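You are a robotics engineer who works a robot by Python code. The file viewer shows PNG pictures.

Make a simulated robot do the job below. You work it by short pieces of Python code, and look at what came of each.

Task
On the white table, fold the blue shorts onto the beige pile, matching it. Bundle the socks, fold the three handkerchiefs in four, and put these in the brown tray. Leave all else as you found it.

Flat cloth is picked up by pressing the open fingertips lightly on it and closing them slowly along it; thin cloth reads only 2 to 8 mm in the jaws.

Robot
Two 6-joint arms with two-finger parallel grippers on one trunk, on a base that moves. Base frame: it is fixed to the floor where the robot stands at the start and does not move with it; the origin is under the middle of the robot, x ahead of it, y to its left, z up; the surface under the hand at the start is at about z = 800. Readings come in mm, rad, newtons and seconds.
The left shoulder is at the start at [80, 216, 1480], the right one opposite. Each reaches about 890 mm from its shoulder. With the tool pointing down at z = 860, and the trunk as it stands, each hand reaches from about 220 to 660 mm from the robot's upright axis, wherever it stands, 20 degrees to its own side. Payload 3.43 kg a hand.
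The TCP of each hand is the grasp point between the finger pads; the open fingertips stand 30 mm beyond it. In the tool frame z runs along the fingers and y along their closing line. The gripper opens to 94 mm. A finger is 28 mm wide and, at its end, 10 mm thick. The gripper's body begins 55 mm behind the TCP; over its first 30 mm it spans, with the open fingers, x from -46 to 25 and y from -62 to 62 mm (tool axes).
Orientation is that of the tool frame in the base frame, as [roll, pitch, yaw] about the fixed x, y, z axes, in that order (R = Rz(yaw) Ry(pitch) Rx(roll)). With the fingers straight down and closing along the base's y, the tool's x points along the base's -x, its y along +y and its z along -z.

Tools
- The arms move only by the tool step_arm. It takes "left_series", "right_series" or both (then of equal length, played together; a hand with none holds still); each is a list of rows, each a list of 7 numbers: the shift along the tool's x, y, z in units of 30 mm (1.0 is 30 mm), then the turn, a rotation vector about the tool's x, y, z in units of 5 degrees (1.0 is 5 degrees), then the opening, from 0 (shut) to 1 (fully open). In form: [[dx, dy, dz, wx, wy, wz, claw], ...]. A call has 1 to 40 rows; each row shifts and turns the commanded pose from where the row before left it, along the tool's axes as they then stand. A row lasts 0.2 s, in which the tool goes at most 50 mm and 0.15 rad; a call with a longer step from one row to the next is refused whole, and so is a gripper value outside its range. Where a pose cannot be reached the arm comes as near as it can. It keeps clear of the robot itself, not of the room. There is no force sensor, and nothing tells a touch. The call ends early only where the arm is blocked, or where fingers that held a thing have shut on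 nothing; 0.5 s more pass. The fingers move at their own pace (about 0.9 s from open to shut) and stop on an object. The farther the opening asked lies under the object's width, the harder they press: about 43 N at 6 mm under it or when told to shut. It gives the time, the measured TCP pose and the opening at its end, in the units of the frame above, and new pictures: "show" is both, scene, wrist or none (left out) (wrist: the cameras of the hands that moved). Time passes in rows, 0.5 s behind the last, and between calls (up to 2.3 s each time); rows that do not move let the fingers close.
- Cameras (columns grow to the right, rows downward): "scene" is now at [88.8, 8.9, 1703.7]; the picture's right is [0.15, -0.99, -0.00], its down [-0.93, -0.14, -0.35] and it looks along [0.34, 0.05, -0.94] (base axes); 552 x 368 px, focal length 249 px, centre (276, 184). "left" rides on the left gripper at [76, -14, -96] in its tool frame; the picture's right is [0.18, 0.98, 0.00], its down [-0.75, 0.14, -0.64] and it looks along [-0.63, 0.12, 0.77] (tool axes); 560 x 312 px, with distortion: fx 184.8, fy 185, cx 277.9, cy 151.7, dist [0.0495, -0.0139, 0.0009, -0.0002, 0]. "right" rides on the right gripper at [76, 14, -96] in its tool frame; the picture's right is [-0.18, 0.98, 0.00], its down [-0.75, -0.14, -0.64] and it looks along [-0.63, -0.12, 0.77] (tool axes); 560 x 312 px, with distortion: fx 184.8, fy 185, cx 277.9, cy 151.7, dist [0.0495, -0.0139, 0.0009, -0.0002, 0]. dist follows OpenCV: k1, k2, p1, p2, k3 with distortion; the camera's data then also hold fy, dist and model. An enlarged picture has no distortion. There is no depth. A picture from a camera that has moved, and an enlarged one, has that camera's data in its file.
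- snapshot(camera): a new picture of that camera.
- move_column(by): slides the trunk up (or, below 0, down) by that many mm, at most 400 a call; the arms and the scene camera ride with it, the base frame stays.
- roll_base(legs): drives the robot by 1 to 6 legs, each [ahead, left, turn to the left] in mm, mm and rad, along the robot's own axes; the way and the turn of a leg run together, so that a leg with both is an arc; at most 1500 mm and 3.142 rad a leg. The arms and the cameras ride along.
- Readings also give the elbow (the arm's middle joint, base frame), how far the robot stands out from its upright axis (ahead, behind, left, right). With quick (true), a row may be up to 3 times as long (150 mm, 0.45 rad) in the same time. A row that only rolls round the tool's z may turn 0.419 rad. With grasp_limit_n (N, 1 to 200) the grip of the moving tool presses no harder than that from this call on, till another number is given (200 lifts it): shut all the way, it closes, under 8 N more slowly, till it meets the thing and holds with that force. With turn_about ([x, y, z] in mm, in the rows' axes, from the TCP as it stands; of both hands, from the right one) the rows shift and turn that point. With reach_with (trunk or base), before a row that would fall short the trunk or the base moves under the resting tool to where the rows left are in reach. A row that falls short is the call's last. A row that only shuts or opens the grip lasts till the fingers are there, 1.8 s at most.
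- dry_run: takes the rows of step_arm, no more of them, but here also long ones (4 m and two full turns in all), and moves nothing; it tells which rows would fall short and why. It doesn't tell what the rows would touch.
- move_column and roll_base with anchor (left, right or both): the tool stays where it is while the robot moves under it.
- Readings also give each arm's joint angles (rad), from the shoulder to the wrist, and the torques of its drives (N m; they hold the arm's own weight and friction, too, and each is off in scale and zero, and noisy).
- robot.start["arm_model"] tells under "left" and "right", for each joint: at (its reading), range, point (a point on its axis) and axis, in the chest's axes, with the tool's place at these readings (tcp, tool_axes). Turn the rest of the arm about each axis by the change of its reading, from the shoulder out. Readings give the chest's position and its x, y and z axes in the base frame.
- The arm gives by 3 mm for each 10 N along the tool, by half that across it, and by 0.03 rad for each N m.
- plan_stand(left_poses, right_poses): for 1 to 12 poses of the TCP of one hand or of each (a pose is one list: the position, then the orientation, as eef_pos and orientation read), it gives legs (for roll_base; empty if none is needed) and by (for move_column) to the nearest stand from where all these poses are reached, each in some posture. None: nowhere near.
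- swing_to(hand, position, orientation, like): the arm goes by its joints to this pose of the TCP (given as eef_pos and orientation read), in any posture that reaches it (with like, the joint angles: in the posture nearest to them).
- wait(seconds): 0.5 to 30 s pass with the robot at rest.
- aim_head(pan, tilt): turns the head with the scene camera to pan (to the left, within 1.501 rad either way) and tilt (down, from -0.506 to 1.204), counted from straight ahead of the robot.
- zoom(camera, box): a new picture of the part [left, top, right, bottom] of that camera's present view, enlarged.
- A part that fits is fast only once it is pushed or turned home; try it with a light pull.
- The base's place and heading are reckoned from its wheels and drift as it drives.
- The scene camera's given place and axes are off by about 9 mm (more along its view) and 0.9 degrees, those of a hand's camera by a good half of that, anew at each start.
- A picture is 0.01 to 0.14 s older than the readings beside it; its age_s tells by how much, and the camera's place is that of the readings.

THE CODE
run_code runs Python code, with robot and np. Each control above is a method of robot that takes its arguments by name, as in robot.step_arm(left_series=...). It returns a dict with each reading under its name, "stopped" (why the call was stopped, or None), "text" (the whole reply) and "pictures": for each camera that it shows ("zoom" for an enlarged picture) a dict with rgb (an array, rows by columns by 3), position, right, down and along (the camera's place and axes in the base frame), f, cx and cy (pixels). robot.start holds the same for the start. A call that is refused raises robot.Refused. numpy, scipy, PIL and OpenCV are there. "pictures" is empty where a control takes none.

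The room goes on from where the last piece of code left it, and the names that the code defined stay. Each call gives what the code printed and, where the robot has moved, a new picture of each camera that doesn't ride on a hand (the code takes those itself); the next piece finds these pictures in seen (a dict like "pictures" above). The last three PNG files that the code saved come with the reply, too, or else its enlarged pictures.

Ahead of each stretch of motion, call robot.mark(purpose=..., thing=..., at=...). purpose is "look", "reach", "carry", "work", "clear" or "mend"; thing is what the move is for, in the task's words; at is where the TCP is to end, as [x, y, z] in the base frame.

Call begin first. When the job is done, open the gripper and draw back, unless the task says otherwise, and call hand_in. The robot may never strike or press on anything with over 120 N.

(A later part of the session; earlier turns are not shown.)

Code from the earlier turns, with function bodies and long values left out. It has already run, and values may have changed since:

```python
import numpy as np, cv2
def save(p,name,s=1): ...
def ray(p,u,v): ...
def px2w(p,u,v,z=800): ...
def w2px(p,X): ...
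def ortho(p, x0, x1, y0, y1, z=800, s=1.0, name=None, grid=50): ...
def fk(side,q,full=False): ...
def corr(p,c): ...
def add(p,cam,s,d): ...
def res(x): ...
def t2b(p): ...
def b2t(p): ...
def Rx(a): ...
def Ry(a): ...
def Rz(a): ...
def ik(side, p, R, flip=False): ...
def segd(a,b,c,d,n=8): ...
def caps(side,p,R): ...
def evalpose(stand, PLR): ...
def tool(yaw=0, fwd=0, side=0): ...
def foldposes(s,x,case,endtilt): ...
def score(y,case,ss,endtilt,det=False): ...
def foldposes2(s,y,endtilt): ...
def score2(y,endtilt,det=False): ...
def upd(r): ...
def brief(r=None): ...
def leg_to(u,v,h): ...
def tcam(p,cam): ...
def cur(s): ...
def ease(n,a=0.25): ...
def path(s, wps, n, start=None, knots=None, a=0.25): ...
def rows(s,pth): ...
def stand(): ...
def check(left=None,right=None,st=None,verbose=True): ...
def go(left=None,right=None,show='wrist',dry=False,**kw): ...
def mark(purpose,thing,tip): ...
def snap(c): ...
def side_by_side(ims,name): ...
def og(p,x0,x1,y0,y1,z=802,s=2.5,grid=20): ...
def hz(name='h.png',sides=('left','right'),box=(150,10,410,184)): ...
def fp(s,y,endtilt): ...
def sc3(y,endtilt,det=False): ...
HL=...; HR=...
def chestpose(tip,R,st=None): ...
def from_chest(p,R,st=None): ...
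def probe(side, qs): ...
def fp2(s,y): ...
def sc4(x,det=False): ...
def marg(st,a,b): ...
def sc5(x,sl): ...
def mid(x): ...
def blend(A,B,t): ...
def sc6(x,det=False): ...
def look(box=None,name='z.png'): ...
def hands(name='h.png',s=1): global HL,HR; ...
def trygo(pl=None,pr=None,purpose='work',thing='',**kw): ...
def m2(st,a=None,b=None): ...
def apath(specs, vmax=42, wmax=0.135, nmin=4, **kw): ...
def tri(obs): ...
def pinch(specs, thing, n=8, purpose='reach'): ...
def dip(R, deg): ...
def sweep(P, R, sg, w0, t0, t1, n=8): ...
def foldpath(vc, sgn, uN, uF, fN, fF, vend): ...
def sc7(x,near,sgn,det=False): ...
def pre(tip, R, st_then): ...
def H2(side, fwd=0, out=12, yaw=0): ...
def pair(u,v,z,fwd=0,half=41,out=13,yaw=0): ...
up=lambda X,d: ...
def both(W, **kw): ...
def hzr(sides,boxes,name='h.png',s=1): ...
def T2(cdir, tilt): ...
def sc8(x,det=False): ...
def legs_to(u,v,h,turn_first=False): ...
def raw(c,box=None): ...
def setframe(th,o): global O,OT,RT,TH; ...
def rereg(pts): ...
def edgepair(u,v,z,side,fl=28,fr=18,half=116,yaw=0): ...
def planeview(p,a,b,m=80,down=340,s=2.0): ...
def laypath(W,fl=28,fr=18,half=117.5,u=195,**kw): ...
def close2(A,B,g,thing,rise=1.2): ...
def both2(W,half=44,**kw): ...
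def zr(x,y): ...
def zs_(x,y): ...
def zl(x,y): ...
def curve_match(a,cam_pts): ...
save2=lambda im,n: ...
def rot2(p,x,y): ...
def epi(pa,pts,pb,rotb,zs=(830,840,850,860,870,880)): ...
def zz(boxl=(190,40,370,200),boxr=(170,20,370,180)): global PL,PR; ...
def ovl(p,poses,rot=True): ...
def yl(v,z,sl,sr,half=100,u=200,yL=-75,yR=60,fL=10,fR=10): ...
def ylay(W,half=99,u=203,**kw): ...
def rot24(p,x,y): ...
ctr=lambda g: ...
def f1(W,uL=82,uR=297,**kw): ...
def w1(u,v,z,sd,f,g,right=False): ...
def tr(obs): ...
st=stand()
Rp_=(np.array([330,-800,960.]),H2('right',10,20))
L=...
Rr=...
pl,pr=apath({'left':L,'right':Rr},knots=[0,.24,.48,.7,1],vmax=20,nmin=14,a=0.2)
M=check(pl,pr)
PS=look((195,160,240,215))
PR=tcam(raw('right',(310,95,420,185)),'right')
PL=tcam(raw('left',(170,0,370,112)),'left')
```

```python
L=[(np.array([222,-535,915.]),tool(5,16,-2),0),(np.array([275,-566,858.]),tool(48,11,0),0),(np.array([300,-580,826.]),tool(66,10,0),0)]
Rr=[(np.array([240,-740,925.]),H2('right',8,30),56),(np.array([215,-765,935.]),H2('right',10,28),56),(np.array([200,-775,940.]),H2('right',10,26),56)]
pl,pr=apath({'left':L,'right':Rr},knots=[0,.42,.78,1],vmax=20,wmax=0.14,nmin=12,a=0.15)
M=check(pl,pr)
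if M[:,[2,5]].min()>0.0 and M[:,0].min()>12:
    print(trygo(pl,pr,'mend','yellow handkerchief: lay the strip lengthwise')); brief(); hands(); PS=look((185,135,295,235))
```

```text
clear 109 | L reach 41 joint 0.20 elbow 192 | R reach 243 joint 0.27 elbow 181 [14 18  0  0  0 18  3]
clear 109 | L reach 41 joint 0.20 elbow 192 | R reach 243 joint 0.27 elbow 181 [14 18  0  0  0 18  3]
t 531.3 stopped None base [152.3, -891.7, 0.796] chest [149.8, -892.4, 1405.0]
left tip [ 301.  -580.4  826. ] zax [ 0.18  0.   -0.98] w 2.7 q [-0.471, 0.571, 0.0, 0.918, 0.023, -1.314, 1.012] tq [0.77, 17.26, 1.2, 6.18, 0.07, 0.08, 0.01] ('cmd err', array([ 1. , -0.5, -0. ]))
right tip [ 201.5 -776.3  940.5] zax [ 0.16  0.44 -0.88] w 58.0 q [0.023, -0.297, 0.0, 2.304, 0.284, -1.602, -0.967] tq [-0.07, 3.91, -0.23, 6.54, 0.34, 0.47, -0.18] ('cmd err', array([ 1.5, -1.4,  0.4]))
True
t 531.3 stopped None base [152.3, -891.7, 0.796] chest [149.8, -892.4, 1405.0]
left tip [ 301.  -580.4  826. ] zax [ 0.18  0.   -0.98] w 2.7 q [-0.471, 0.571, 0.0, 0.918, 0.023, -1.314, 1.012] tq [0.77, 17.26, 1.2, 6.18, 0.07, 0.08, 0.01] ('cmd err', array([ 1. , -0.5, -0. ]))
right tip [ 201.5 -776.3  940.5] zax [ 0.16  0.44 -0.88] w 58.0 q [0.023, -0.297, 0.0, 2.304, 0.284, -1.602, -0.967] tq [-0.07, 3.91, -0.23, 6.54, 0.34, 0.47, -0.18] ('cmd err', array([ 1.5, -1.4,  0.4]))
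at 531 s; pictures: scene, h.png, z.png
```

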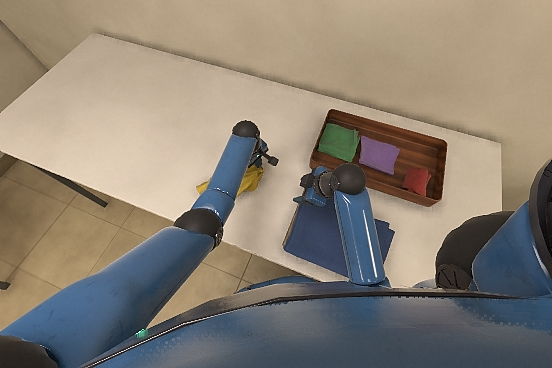

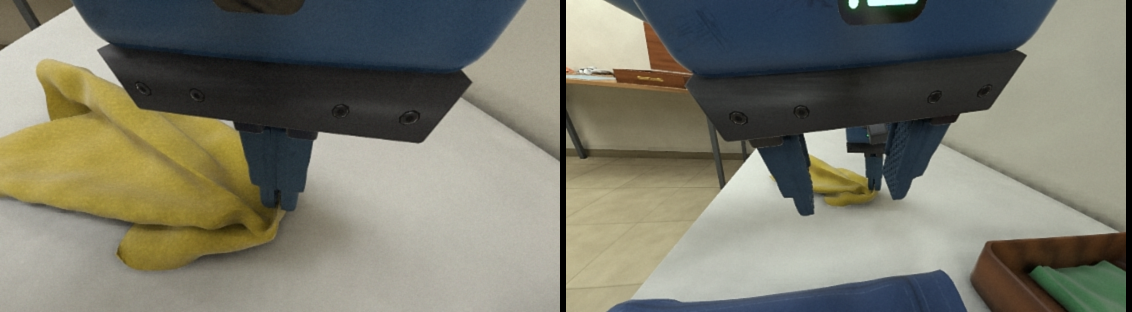

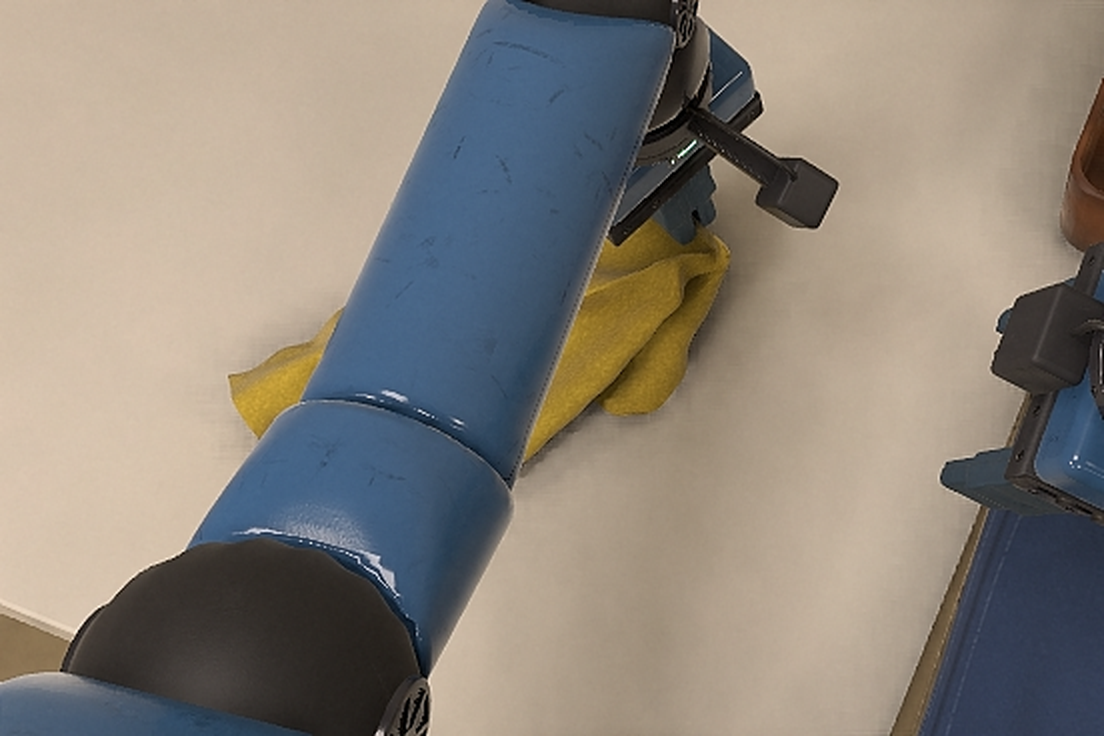

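```python
L=[(np.array([302,-581,818.]),tool(66,9,0),34),(np.array([300,-576,850.]),tool(62,9,0),46),(np.array([215,-480,905.]),tool(10,10,-8),52),(np.array([120,-385,905.]),tool(-45,14,-16),54)]
pl,_=apath({'left':L},knots=[0,.2,.32,.66,1],vmax=30,wmax=0.14,nmin=16,a=0.15)
M=check(pl,None)
if M[:,[2,5]].min()>0.0 and M[:,0].min()>12:
    print(trygo(pl,None,'clear','yellow handkerchief')); brief(); hands(); PS=look((185,150,285,225)); zz((120,20,440,198),(260,90,380,170))
```

```text
clear 116 | L reach 33 joint 0.18 elbow 216 | R reach 336 joint 0.26 elbow 188 [ 7  4 22 19  0  0  0]
clear 116 | L reach 33 joint 0.18 elbow 216 | R reach 336 joint 0.26 elbow 188 [ 7  4 22 19  0  0  0]
t 536.5 stopped None base [152.3, -891.8, 0.796] chest [149.6, -892.5, 1405.1]
left tip [ 121.  -385.1  905.9] zax [ 0.25 -0.27 -0.93] w 52.7 q [0.168, 0.349, 0.0, 1.489, 0.384, -1.829, -1.422] tq [0.47, 14.7, 1.21, 6.45, 0.32, -0.02, 0.04] ('cmd err', array([ 0.9, -0.1,  0.9]))
right tip [ 201.6 -776.2  940.6] zax [ 0.16  0.44 -0.88] w 58.0 q [0.023, -0.297, 0.0, 2.304, 0.286, -1.602, -0.967] tq [-0.16, 3.58, -0.24, 6.7, 0.31, 0.49, -0.16] ('cmd err', array([ 1.5, -1.3,  0.5]))
True
t 536.5 stopped None base [152.3, -891.8, 0.796] chest [149.6, -892.5, 1405.1]
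left tip [ 121.  -385.1  905.9] zax [ 0.25 -0.27 -0.93] w 52.7 q [0.168, 0.349, 0.0, 1.489, 0.384, -1.829, -1.422] tq [0.47, 14.7, 1.21, 6.45, 0.32, -0.02, 0.04] ('cmd err', array([ 0.9, -0.1,  0.9]))
right tip [ 201.6 -776.2  940.6] zax [ 0.16  0.44 -0.88] w 58.0 q [0.023, -0.297, 0.0, 2.304, 0.286, -1.602, -0.967] tq [-0.16, 3.58, -0.24, 6.7, 0.31, 0.49, -0.16] ('cmd err', array([ 1.5, -1.3,  0.5]))
at 537 s; pictures: scene, z.png, a.png, b.png
```

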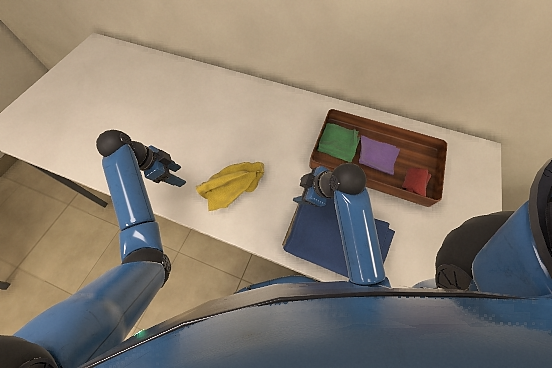

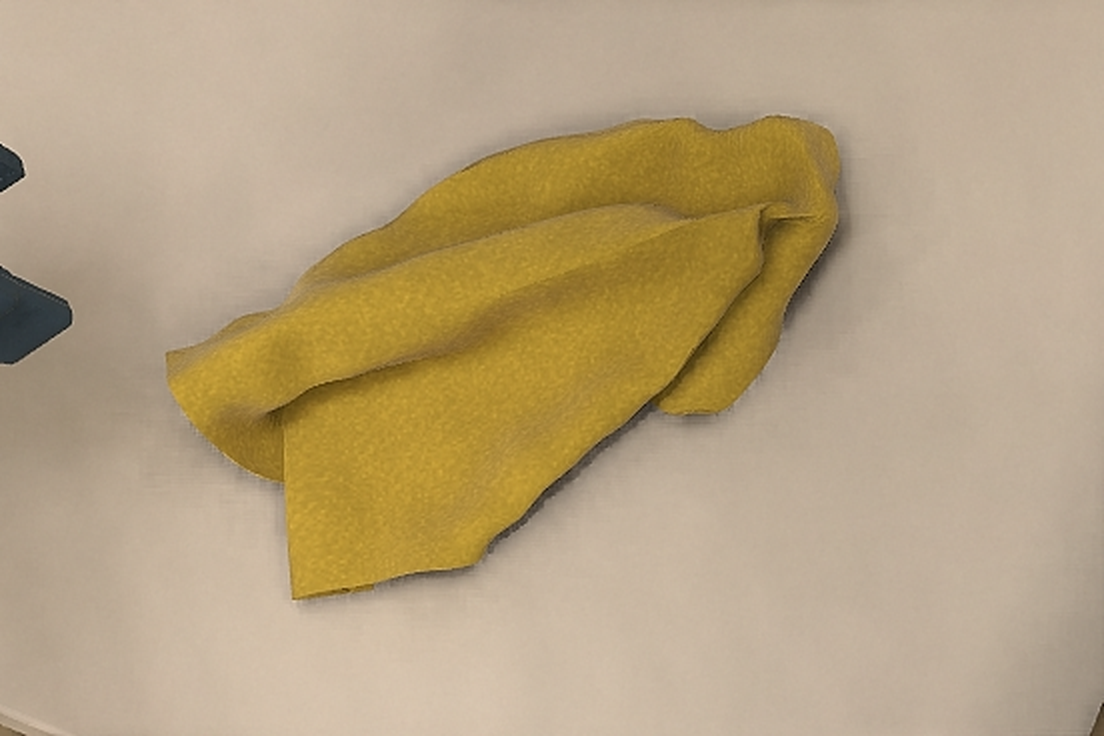

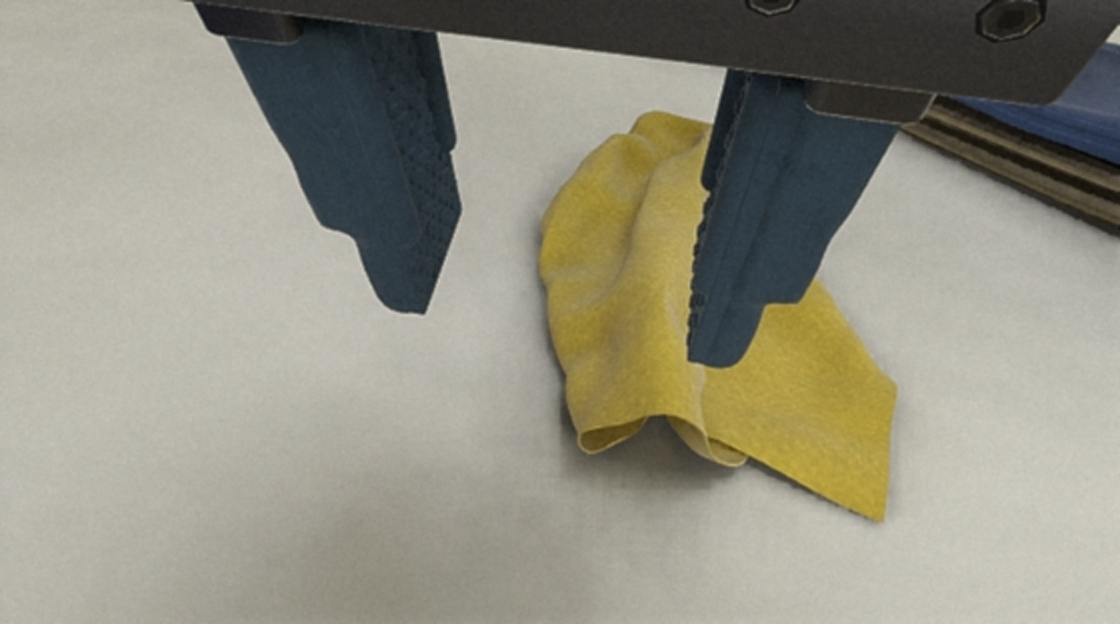

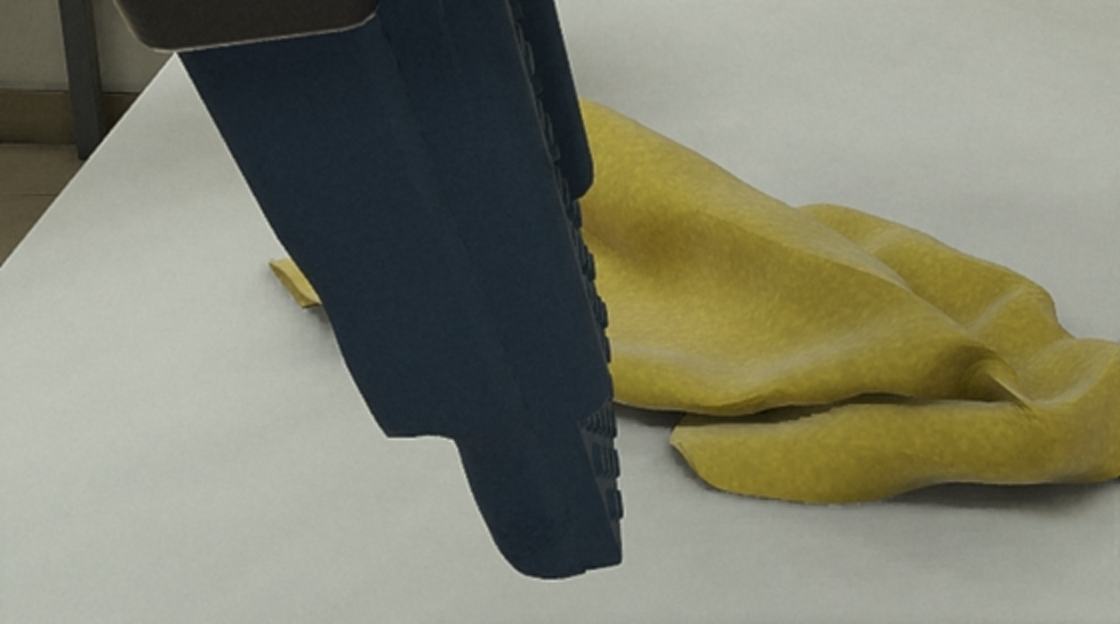

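```python
save2(og(PS,20,340,-640,-380,z=805,s=3),'d.png')
PS1=look((200,195,230,215)); PS2=look((232,165,270,200),'y.png')
```

```text
at 537 s; pictures: d.png, z.png, y.png
```

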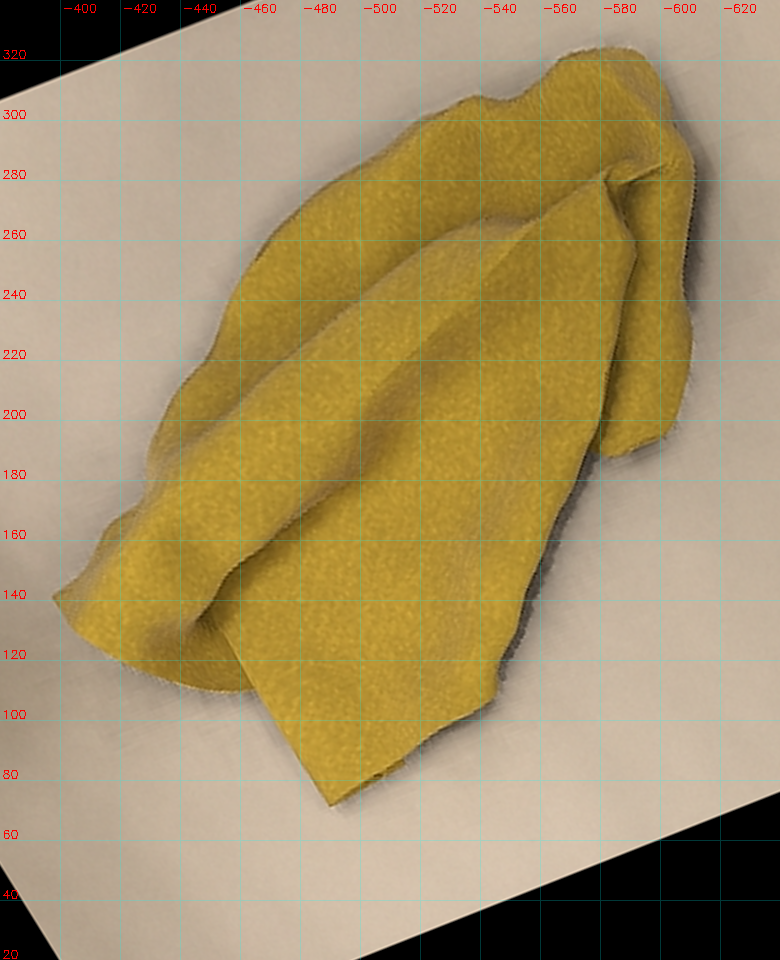

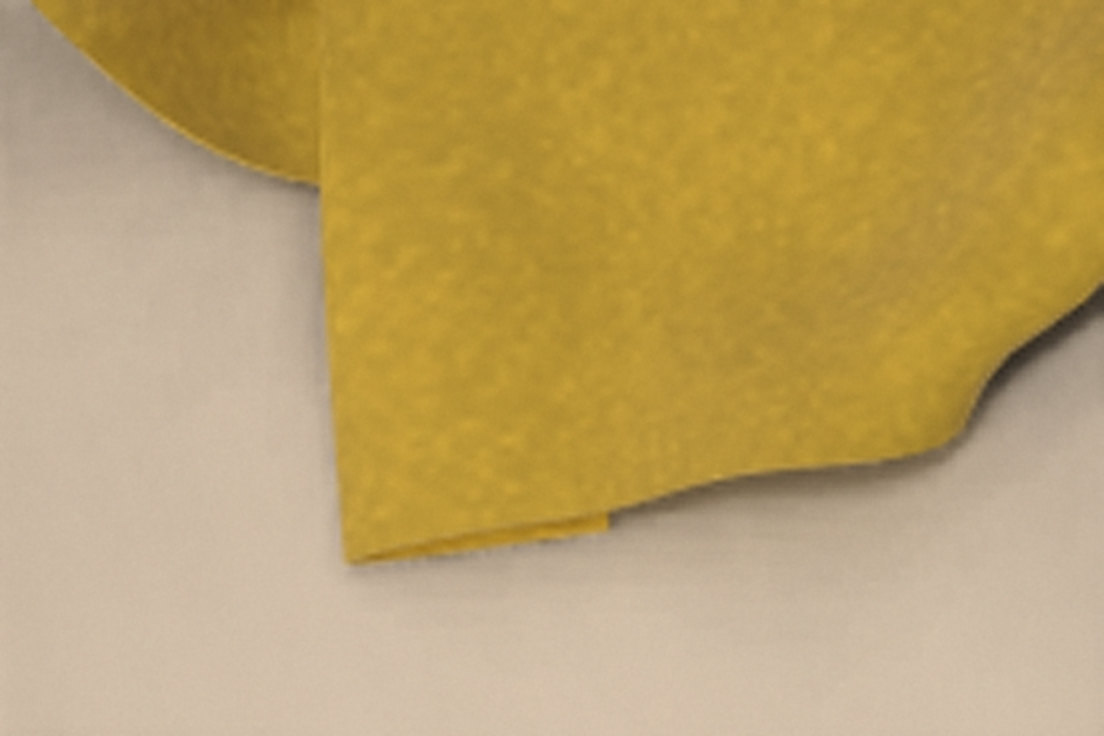

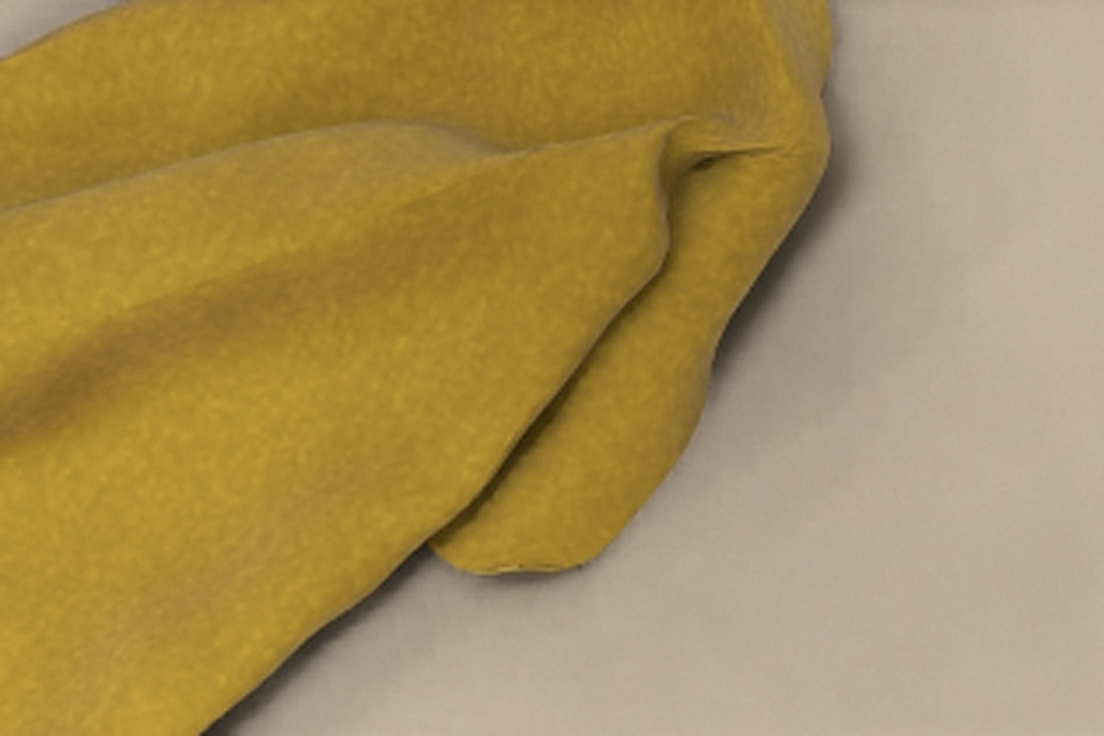

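```python
L=[(np.array([100,-430,895.]),tool(-8,13,-8),50),(np.array([80,-478,862.]),tool(30,12,0),46)]
Rr=[(np.array([250,-680,930.]),tool(35,8,14),56),(np.array([292,-578,885.]),tool(-20,4,0),52)]
pl,pr=apath({'left':L,'right':Rr},knots=[0,.5,1],vmax=28,wmax=0.14,nmin=12,a=0.2)
M=check(pl,pr)
if M[:,[2,5]].min()>0.0 and M[:,0].min()>12:
    print(trygo(pl,pr,'mend','yellow handkerchief: reach the ends of the middle line')); brief(); hands(); zz((170,20,390,143),(170,20,390,143))
    save2(np.hstack([og(HL,30,200,-580,-380,z=804,s=3.5),og(HR,190,360,-660,-460,z=815,s=3.5)]),'d.png')
```

```text
clear 88 | L reach 134 joint 0.18 elbow 183 | R reach 83 joint 0.24 elbow 181 [15  0  0 17 17 10  4]
clear 88 | L reach 134 joint 0.18 elbow 183 | R reach 83 joint 0.24 elbow 181 [15  0  0 17 17 10  4]
t 540.6 stopped None base [152.3, -891.8, 0.796] chest [149.5, -892.4, 1405.1]
left tip [  80.9 -478.3  862.6] zax [ 0.21  0.01 -0.98] w 46.8 q [-0.093, 0.002, 0.0, 1.841, 0.098, -1.655, 0.026] tq [0.94, 8.4, 1.04, 6.2, 0.17, 0.33, 0.02] ('cmd err', array([ 0.8, -0.5,  0.6]))
right tip [ 293.1 -578.7  885.7] zax [ 0.08  0.   -1.  ] w 52.0 q [-0.346, 0.504, 0.0, 1.227, -0.059, -1.686, 1.292] tq [-0.3, 16.5, -0.36, 7.04, -0.04, 0.07, -0.18] ('cmd err', array([ 0.9, -0.7,  0.7]))
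True
t 540.6 stopped None base [152.3, -891.8, 0.796] chest [149.5, -892.4, 1405.1]
left tip [  80.9 -478.3  862.6] zax [ 0.21  0.01 -0.98] w 46.8 q [-0.093, 0.002, 0.0, 1.841, 0.098, -1.655, 0.026] tq [0.94, 8.4, 1.04, 6.2, 0.17, 0.33, 0.02] ('cmd err', array([ 0.8, -0.5,  0.6]))
right tip [ 293.1 -578.7  885.7] zax [ 0.08  0.   -1.  ] w 52.0 q [-0.346, 0.504, 0.0, 1.227, -0.059, -1.686, 1.292] tq [-0.3, 16.5, -0.36, 7.04, -0.04, 0.07, -0.18] ('cmd err', array([ 0.9, -0.7,  0.7]))
at 541 s; pictures: scene, a.png, b.png, d.png
```

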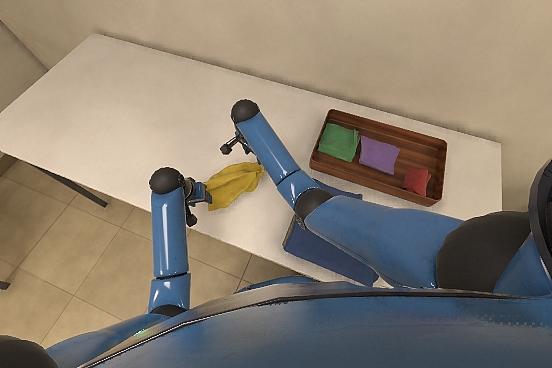

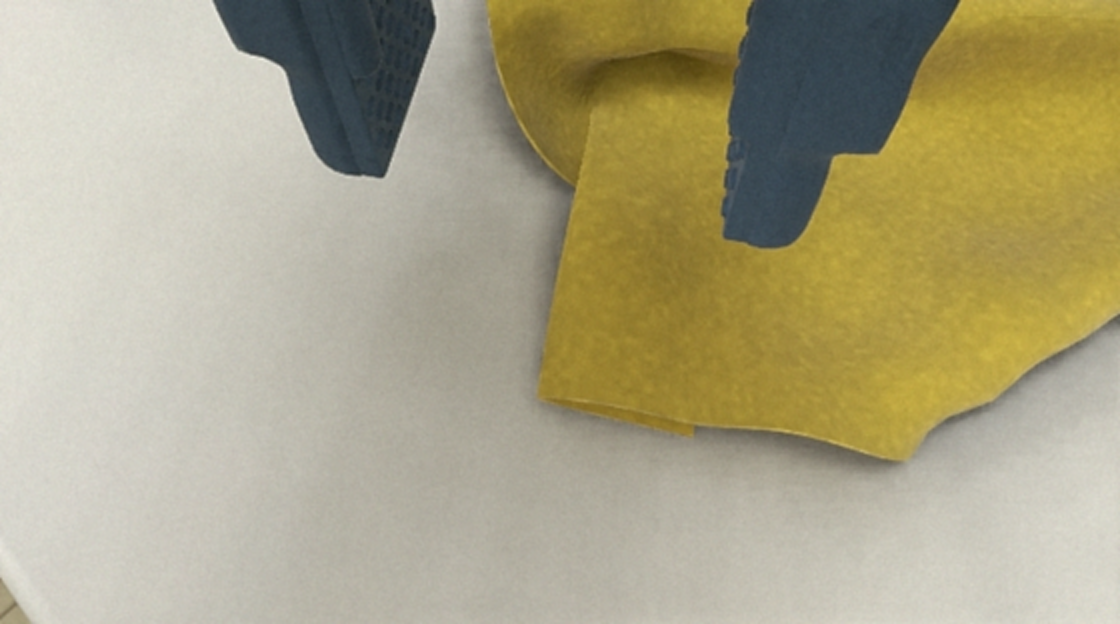

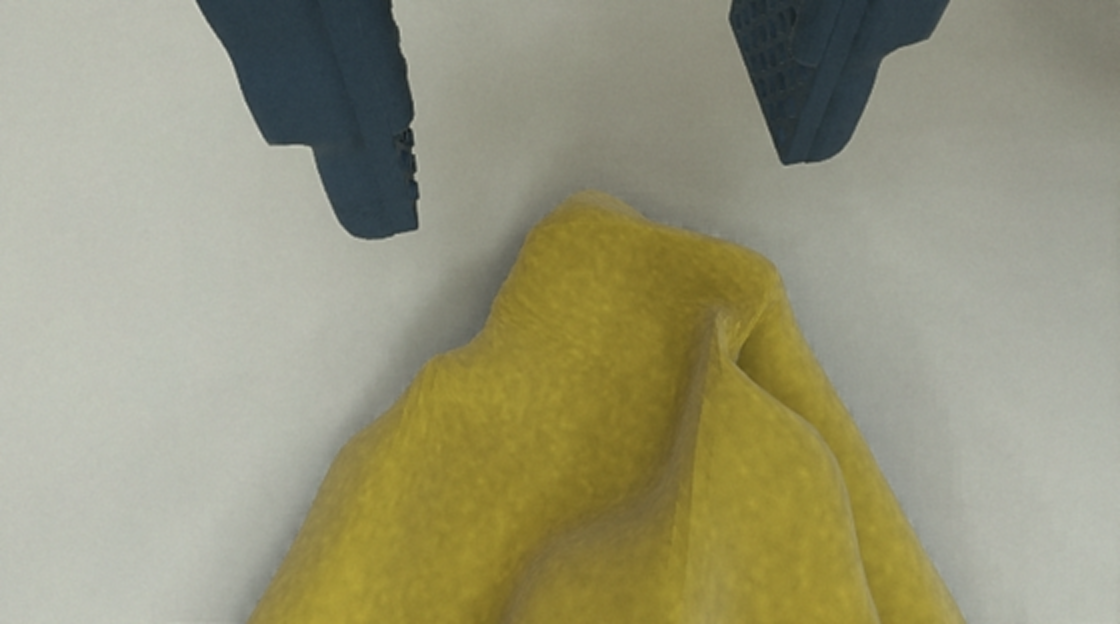

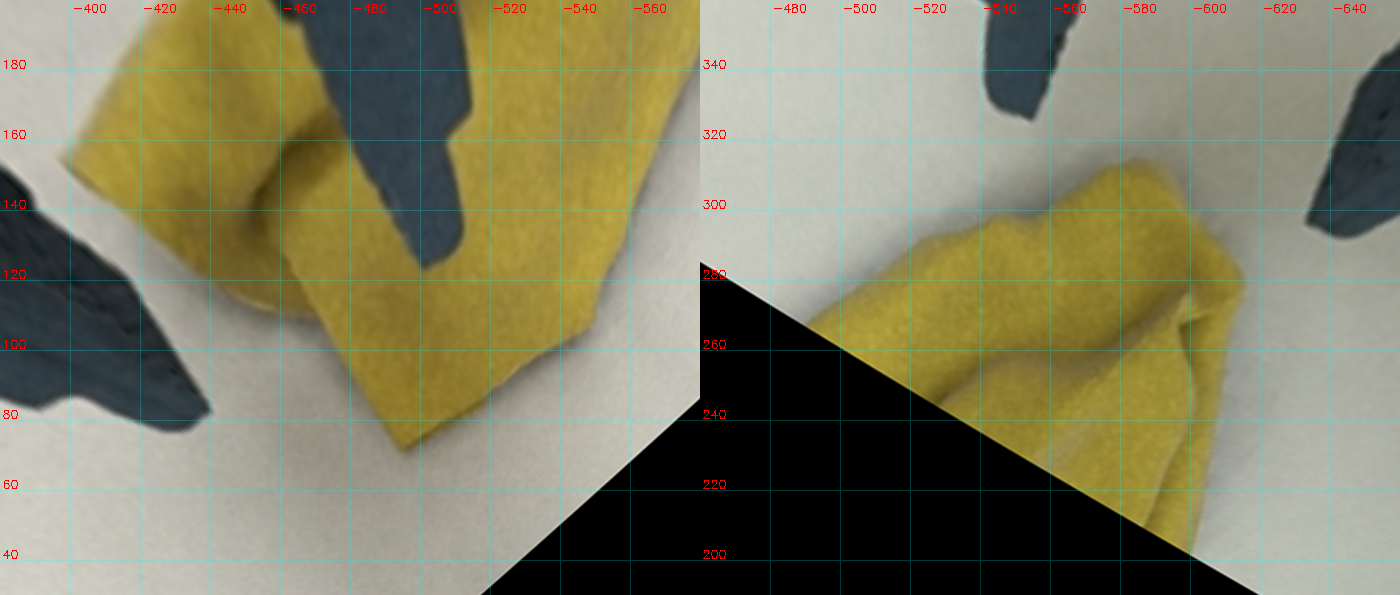

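```python
eC=np.array([0.55,-0.835,0]); nC=np.array([0.835,0.55,0]); Cc=np.array([72,-494,0.])
RT1=T2(33,12); PT=Cc+50*eC+17*nC+[0,0,803.6]
pl,pr=apath({'left':[(PT+[-6,2,24],RT1,24),(PT,RT1,24)],'right':[(np.array([262,-625,890.]),tool(25,3,8),48),(np.array([240,-650,885.]),tool(62,2,18),44)]},vmax=16,wmax=0.14,nmin=7,knots=[0,.62,1])
pl+=[(PT+[0,0,1.2*t],RT1,24*(1-t)) for t in [.33,.66,1,1]]; pr+=[pr[-1]]*4
pl+=[(PT+[0,0,z],RT1,0) for z in (4,11,22,33,40,42)]; pr+=[pr[-1]]*6
M=check(pl,pr)
if M[:,[2,5]].min()>0.0 and M[:,0].min()>12:
    print(trygo(pl,pr,'mend','yellow handkerchief: free the folded-under corner')); brief(); hands(); zz((230,20,450,143),(230,0,530,167)); PS=look((195,175,250,220))
```

```text
clear 57 | L reach 164 joint 0.35 elbow 183 | R reach 85 joint 0.29 elbow 189 [25 15  0  4  0  8 15]
clear 57 | L reach 164 joint 0.35 elbow 183 | R reach 85 joint 0.29 elbow 189 [25 15  0  4  0  8 15]
t 547.4 stopped None base [152.3, -891.8, 0.796] chest [149.6, -892.5, 1405.0]
left tip [ 114.7 -526.1  845.8] zax [ 0.17  0.11 -0.98] w 0.0 q [-0.323, 0.026, 0.0, 1.761, -0.059, -1.588, 0.284] tq [0.58, 9.04, 1.47, 6.73, -0.11, 0.17, 0.0] ('cmd err', array([1.1, 0.4, 0.3]))
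right tip [ 241.3 -651.   886. ] zax [ 0.04  0.31 -0.95] w 43.0 q [-0.22, 0.103, 0.0, 1.777, 0.18, -1.62, -0.216] tq [-0.12, 10.59, -0.35, 6.79, 0.22, 0.29, -0.16] ('cmd err', array([ 1.2, -1. ,  1. ]))
True
t 547.4 stopped None base [152.3, -891.8, 0.796] chest [149.6, -892.5, 1405.0]
left tip [ 114.7 -526.1  845.8] zax [ 0.17  0.11 -0.98] w 0.0 q [-0.323, 0.026, 0.0, 1.761, -0.059, -1.588, 0.284] tq [0.58, 9.04, 1.47, 6.73, -0.11, 0.17, 0.0] ('cmd err', array([1.1, 0.4, 0.3]))
right tip [ 241.3 -651.   886. ] zax [ 0.04  0.31 -0.95] w 43.0 q [-0.22, 0.103, 0.0, 1.777, 0.18, -1.62, -0.216] tq [-0.12, 10.59, -0.35, 6.79, 0.22, 0.29, -0.16] ('cmd err', array([ 1.2, -1. ,  1. ]))
at 547 s; pictures: scene, a.png, b.png, z.png
```

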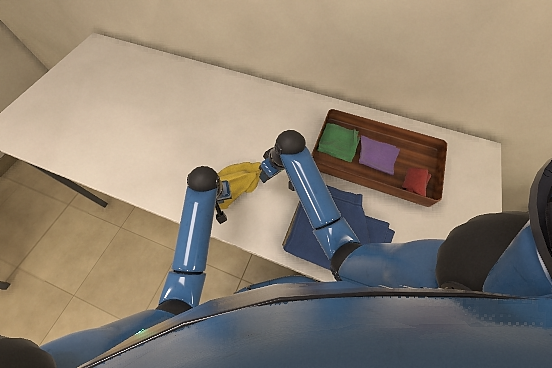

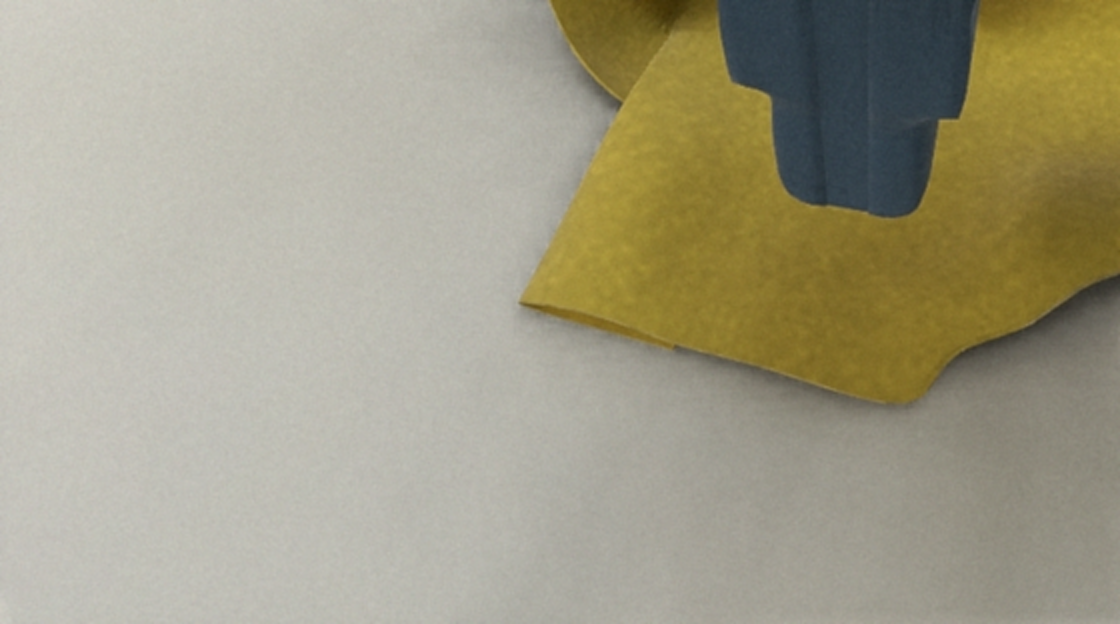

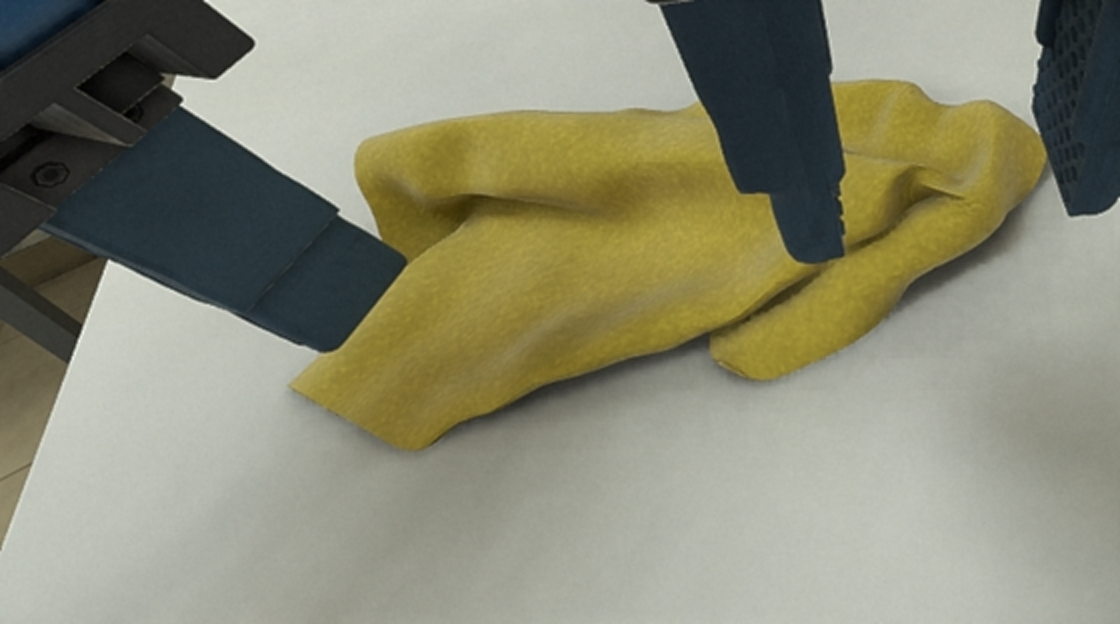

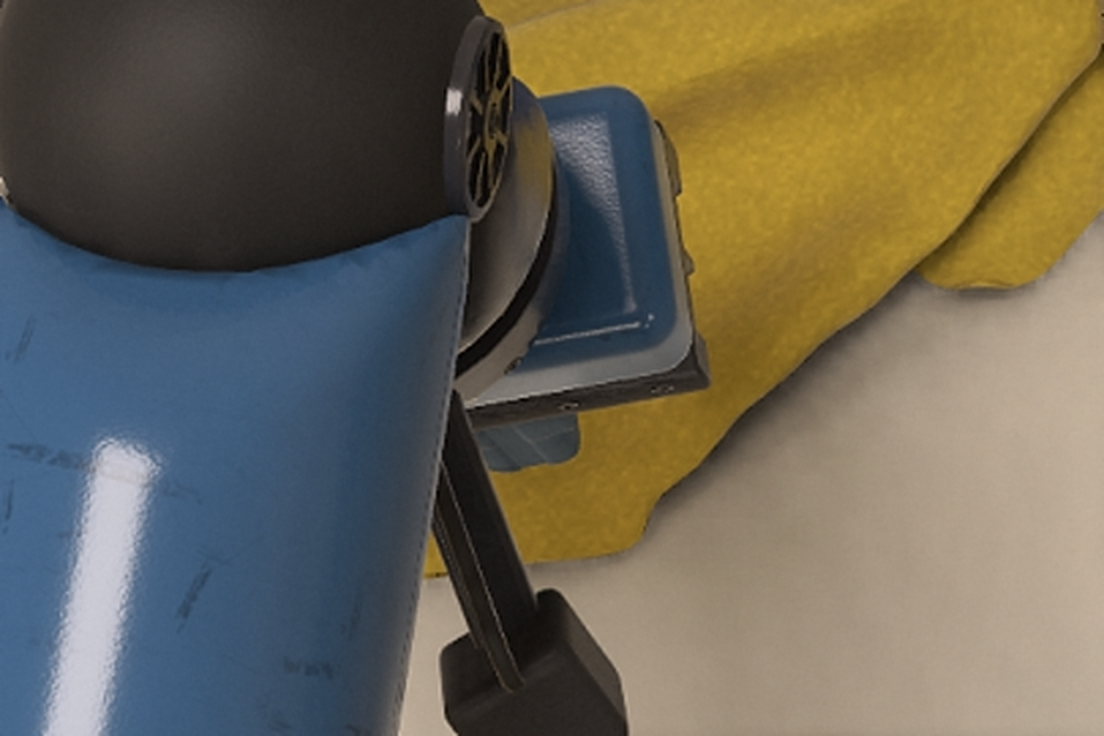

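```python
def rz(cam,box,name,s=2):
    p=tcam(raw(cam,box),cam); save2(cv2.resize(np.ascontiguousarray(p['rgb'][::-1,::-1]),None,fx=s,fy=s,interpolation=cv2.INTER_CUBIC),name); return p
P1=rz('right',(370,35,460,85),'a.png'); P2=rz('right',(255,50,365,125),'b.png'); P3=rz('left',(215,50,295,100),'c.png')
```

```text
at 547 s; pictures: a.png, b.png, c.png
```

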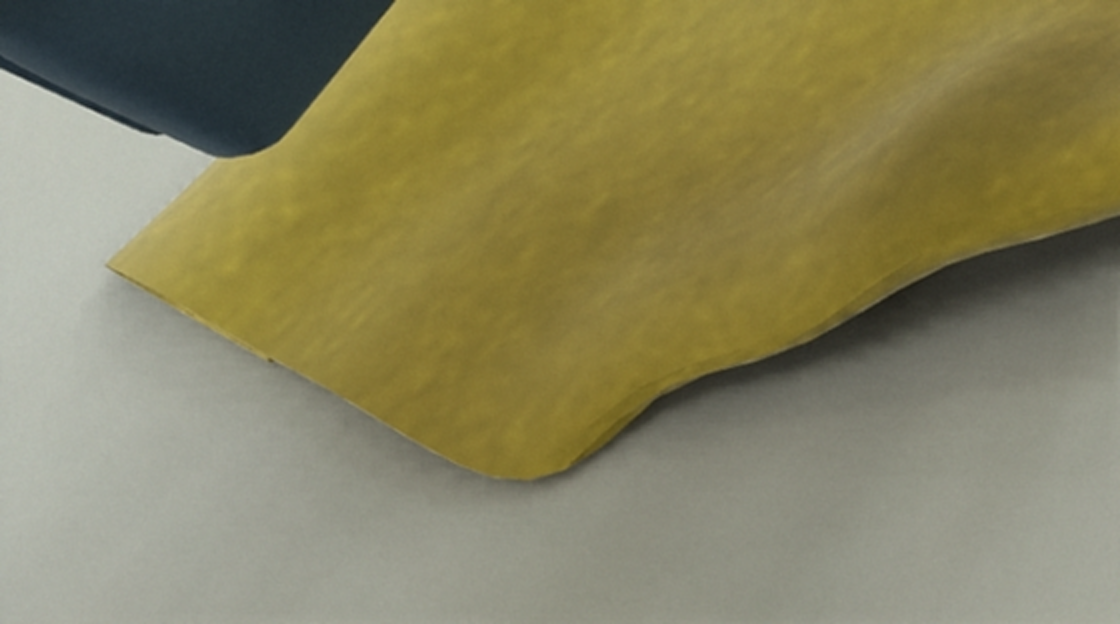

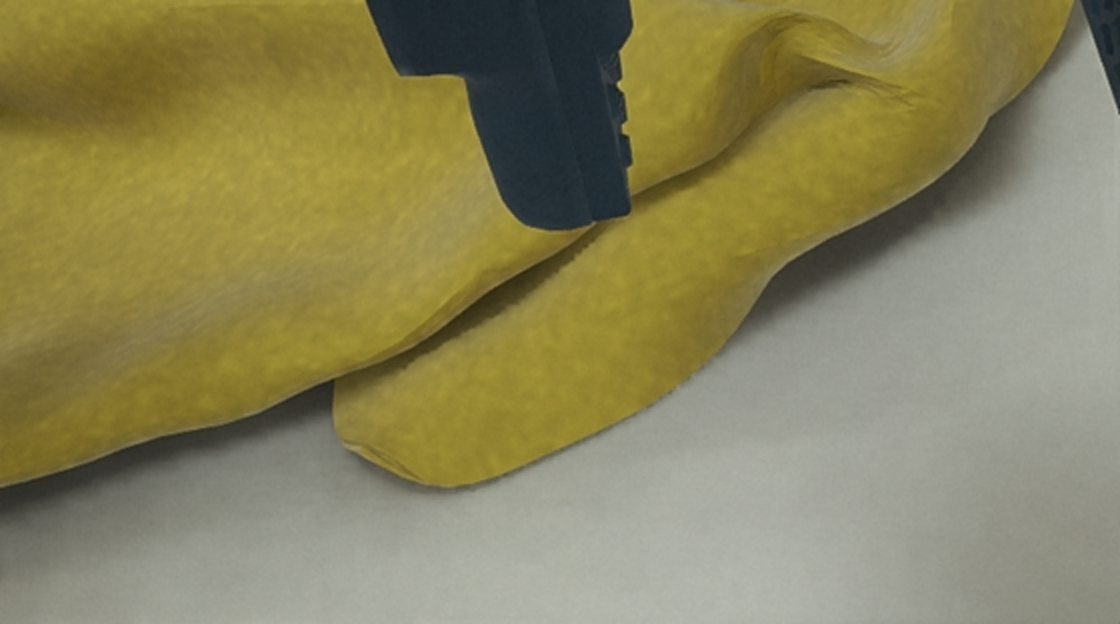

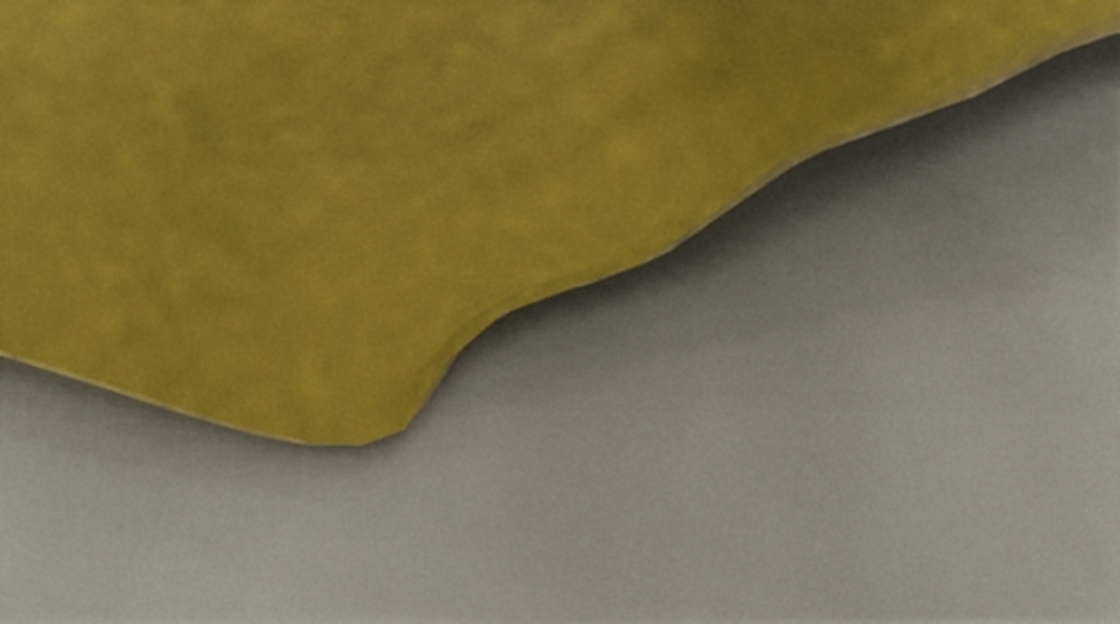

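```python
im=og(HR,150,320,-660,-520,z=804,s=5,grid=10); save2(im,'d.png')
print([px2w(P2,*rot2(P2,*q),803).round().tolist() for q in [(345,445),(450,488),(600,425),(700,372),(335,385)]])
```

```text
[[188.0, -588.0, 803.0], [196.0, -605.0, 803.0], [216.0, -611.0, 803.0], [230.0, -614.0, 803.0], [191.0, -578.0, 803.0]]
at 547 s; pictures: d.png
```

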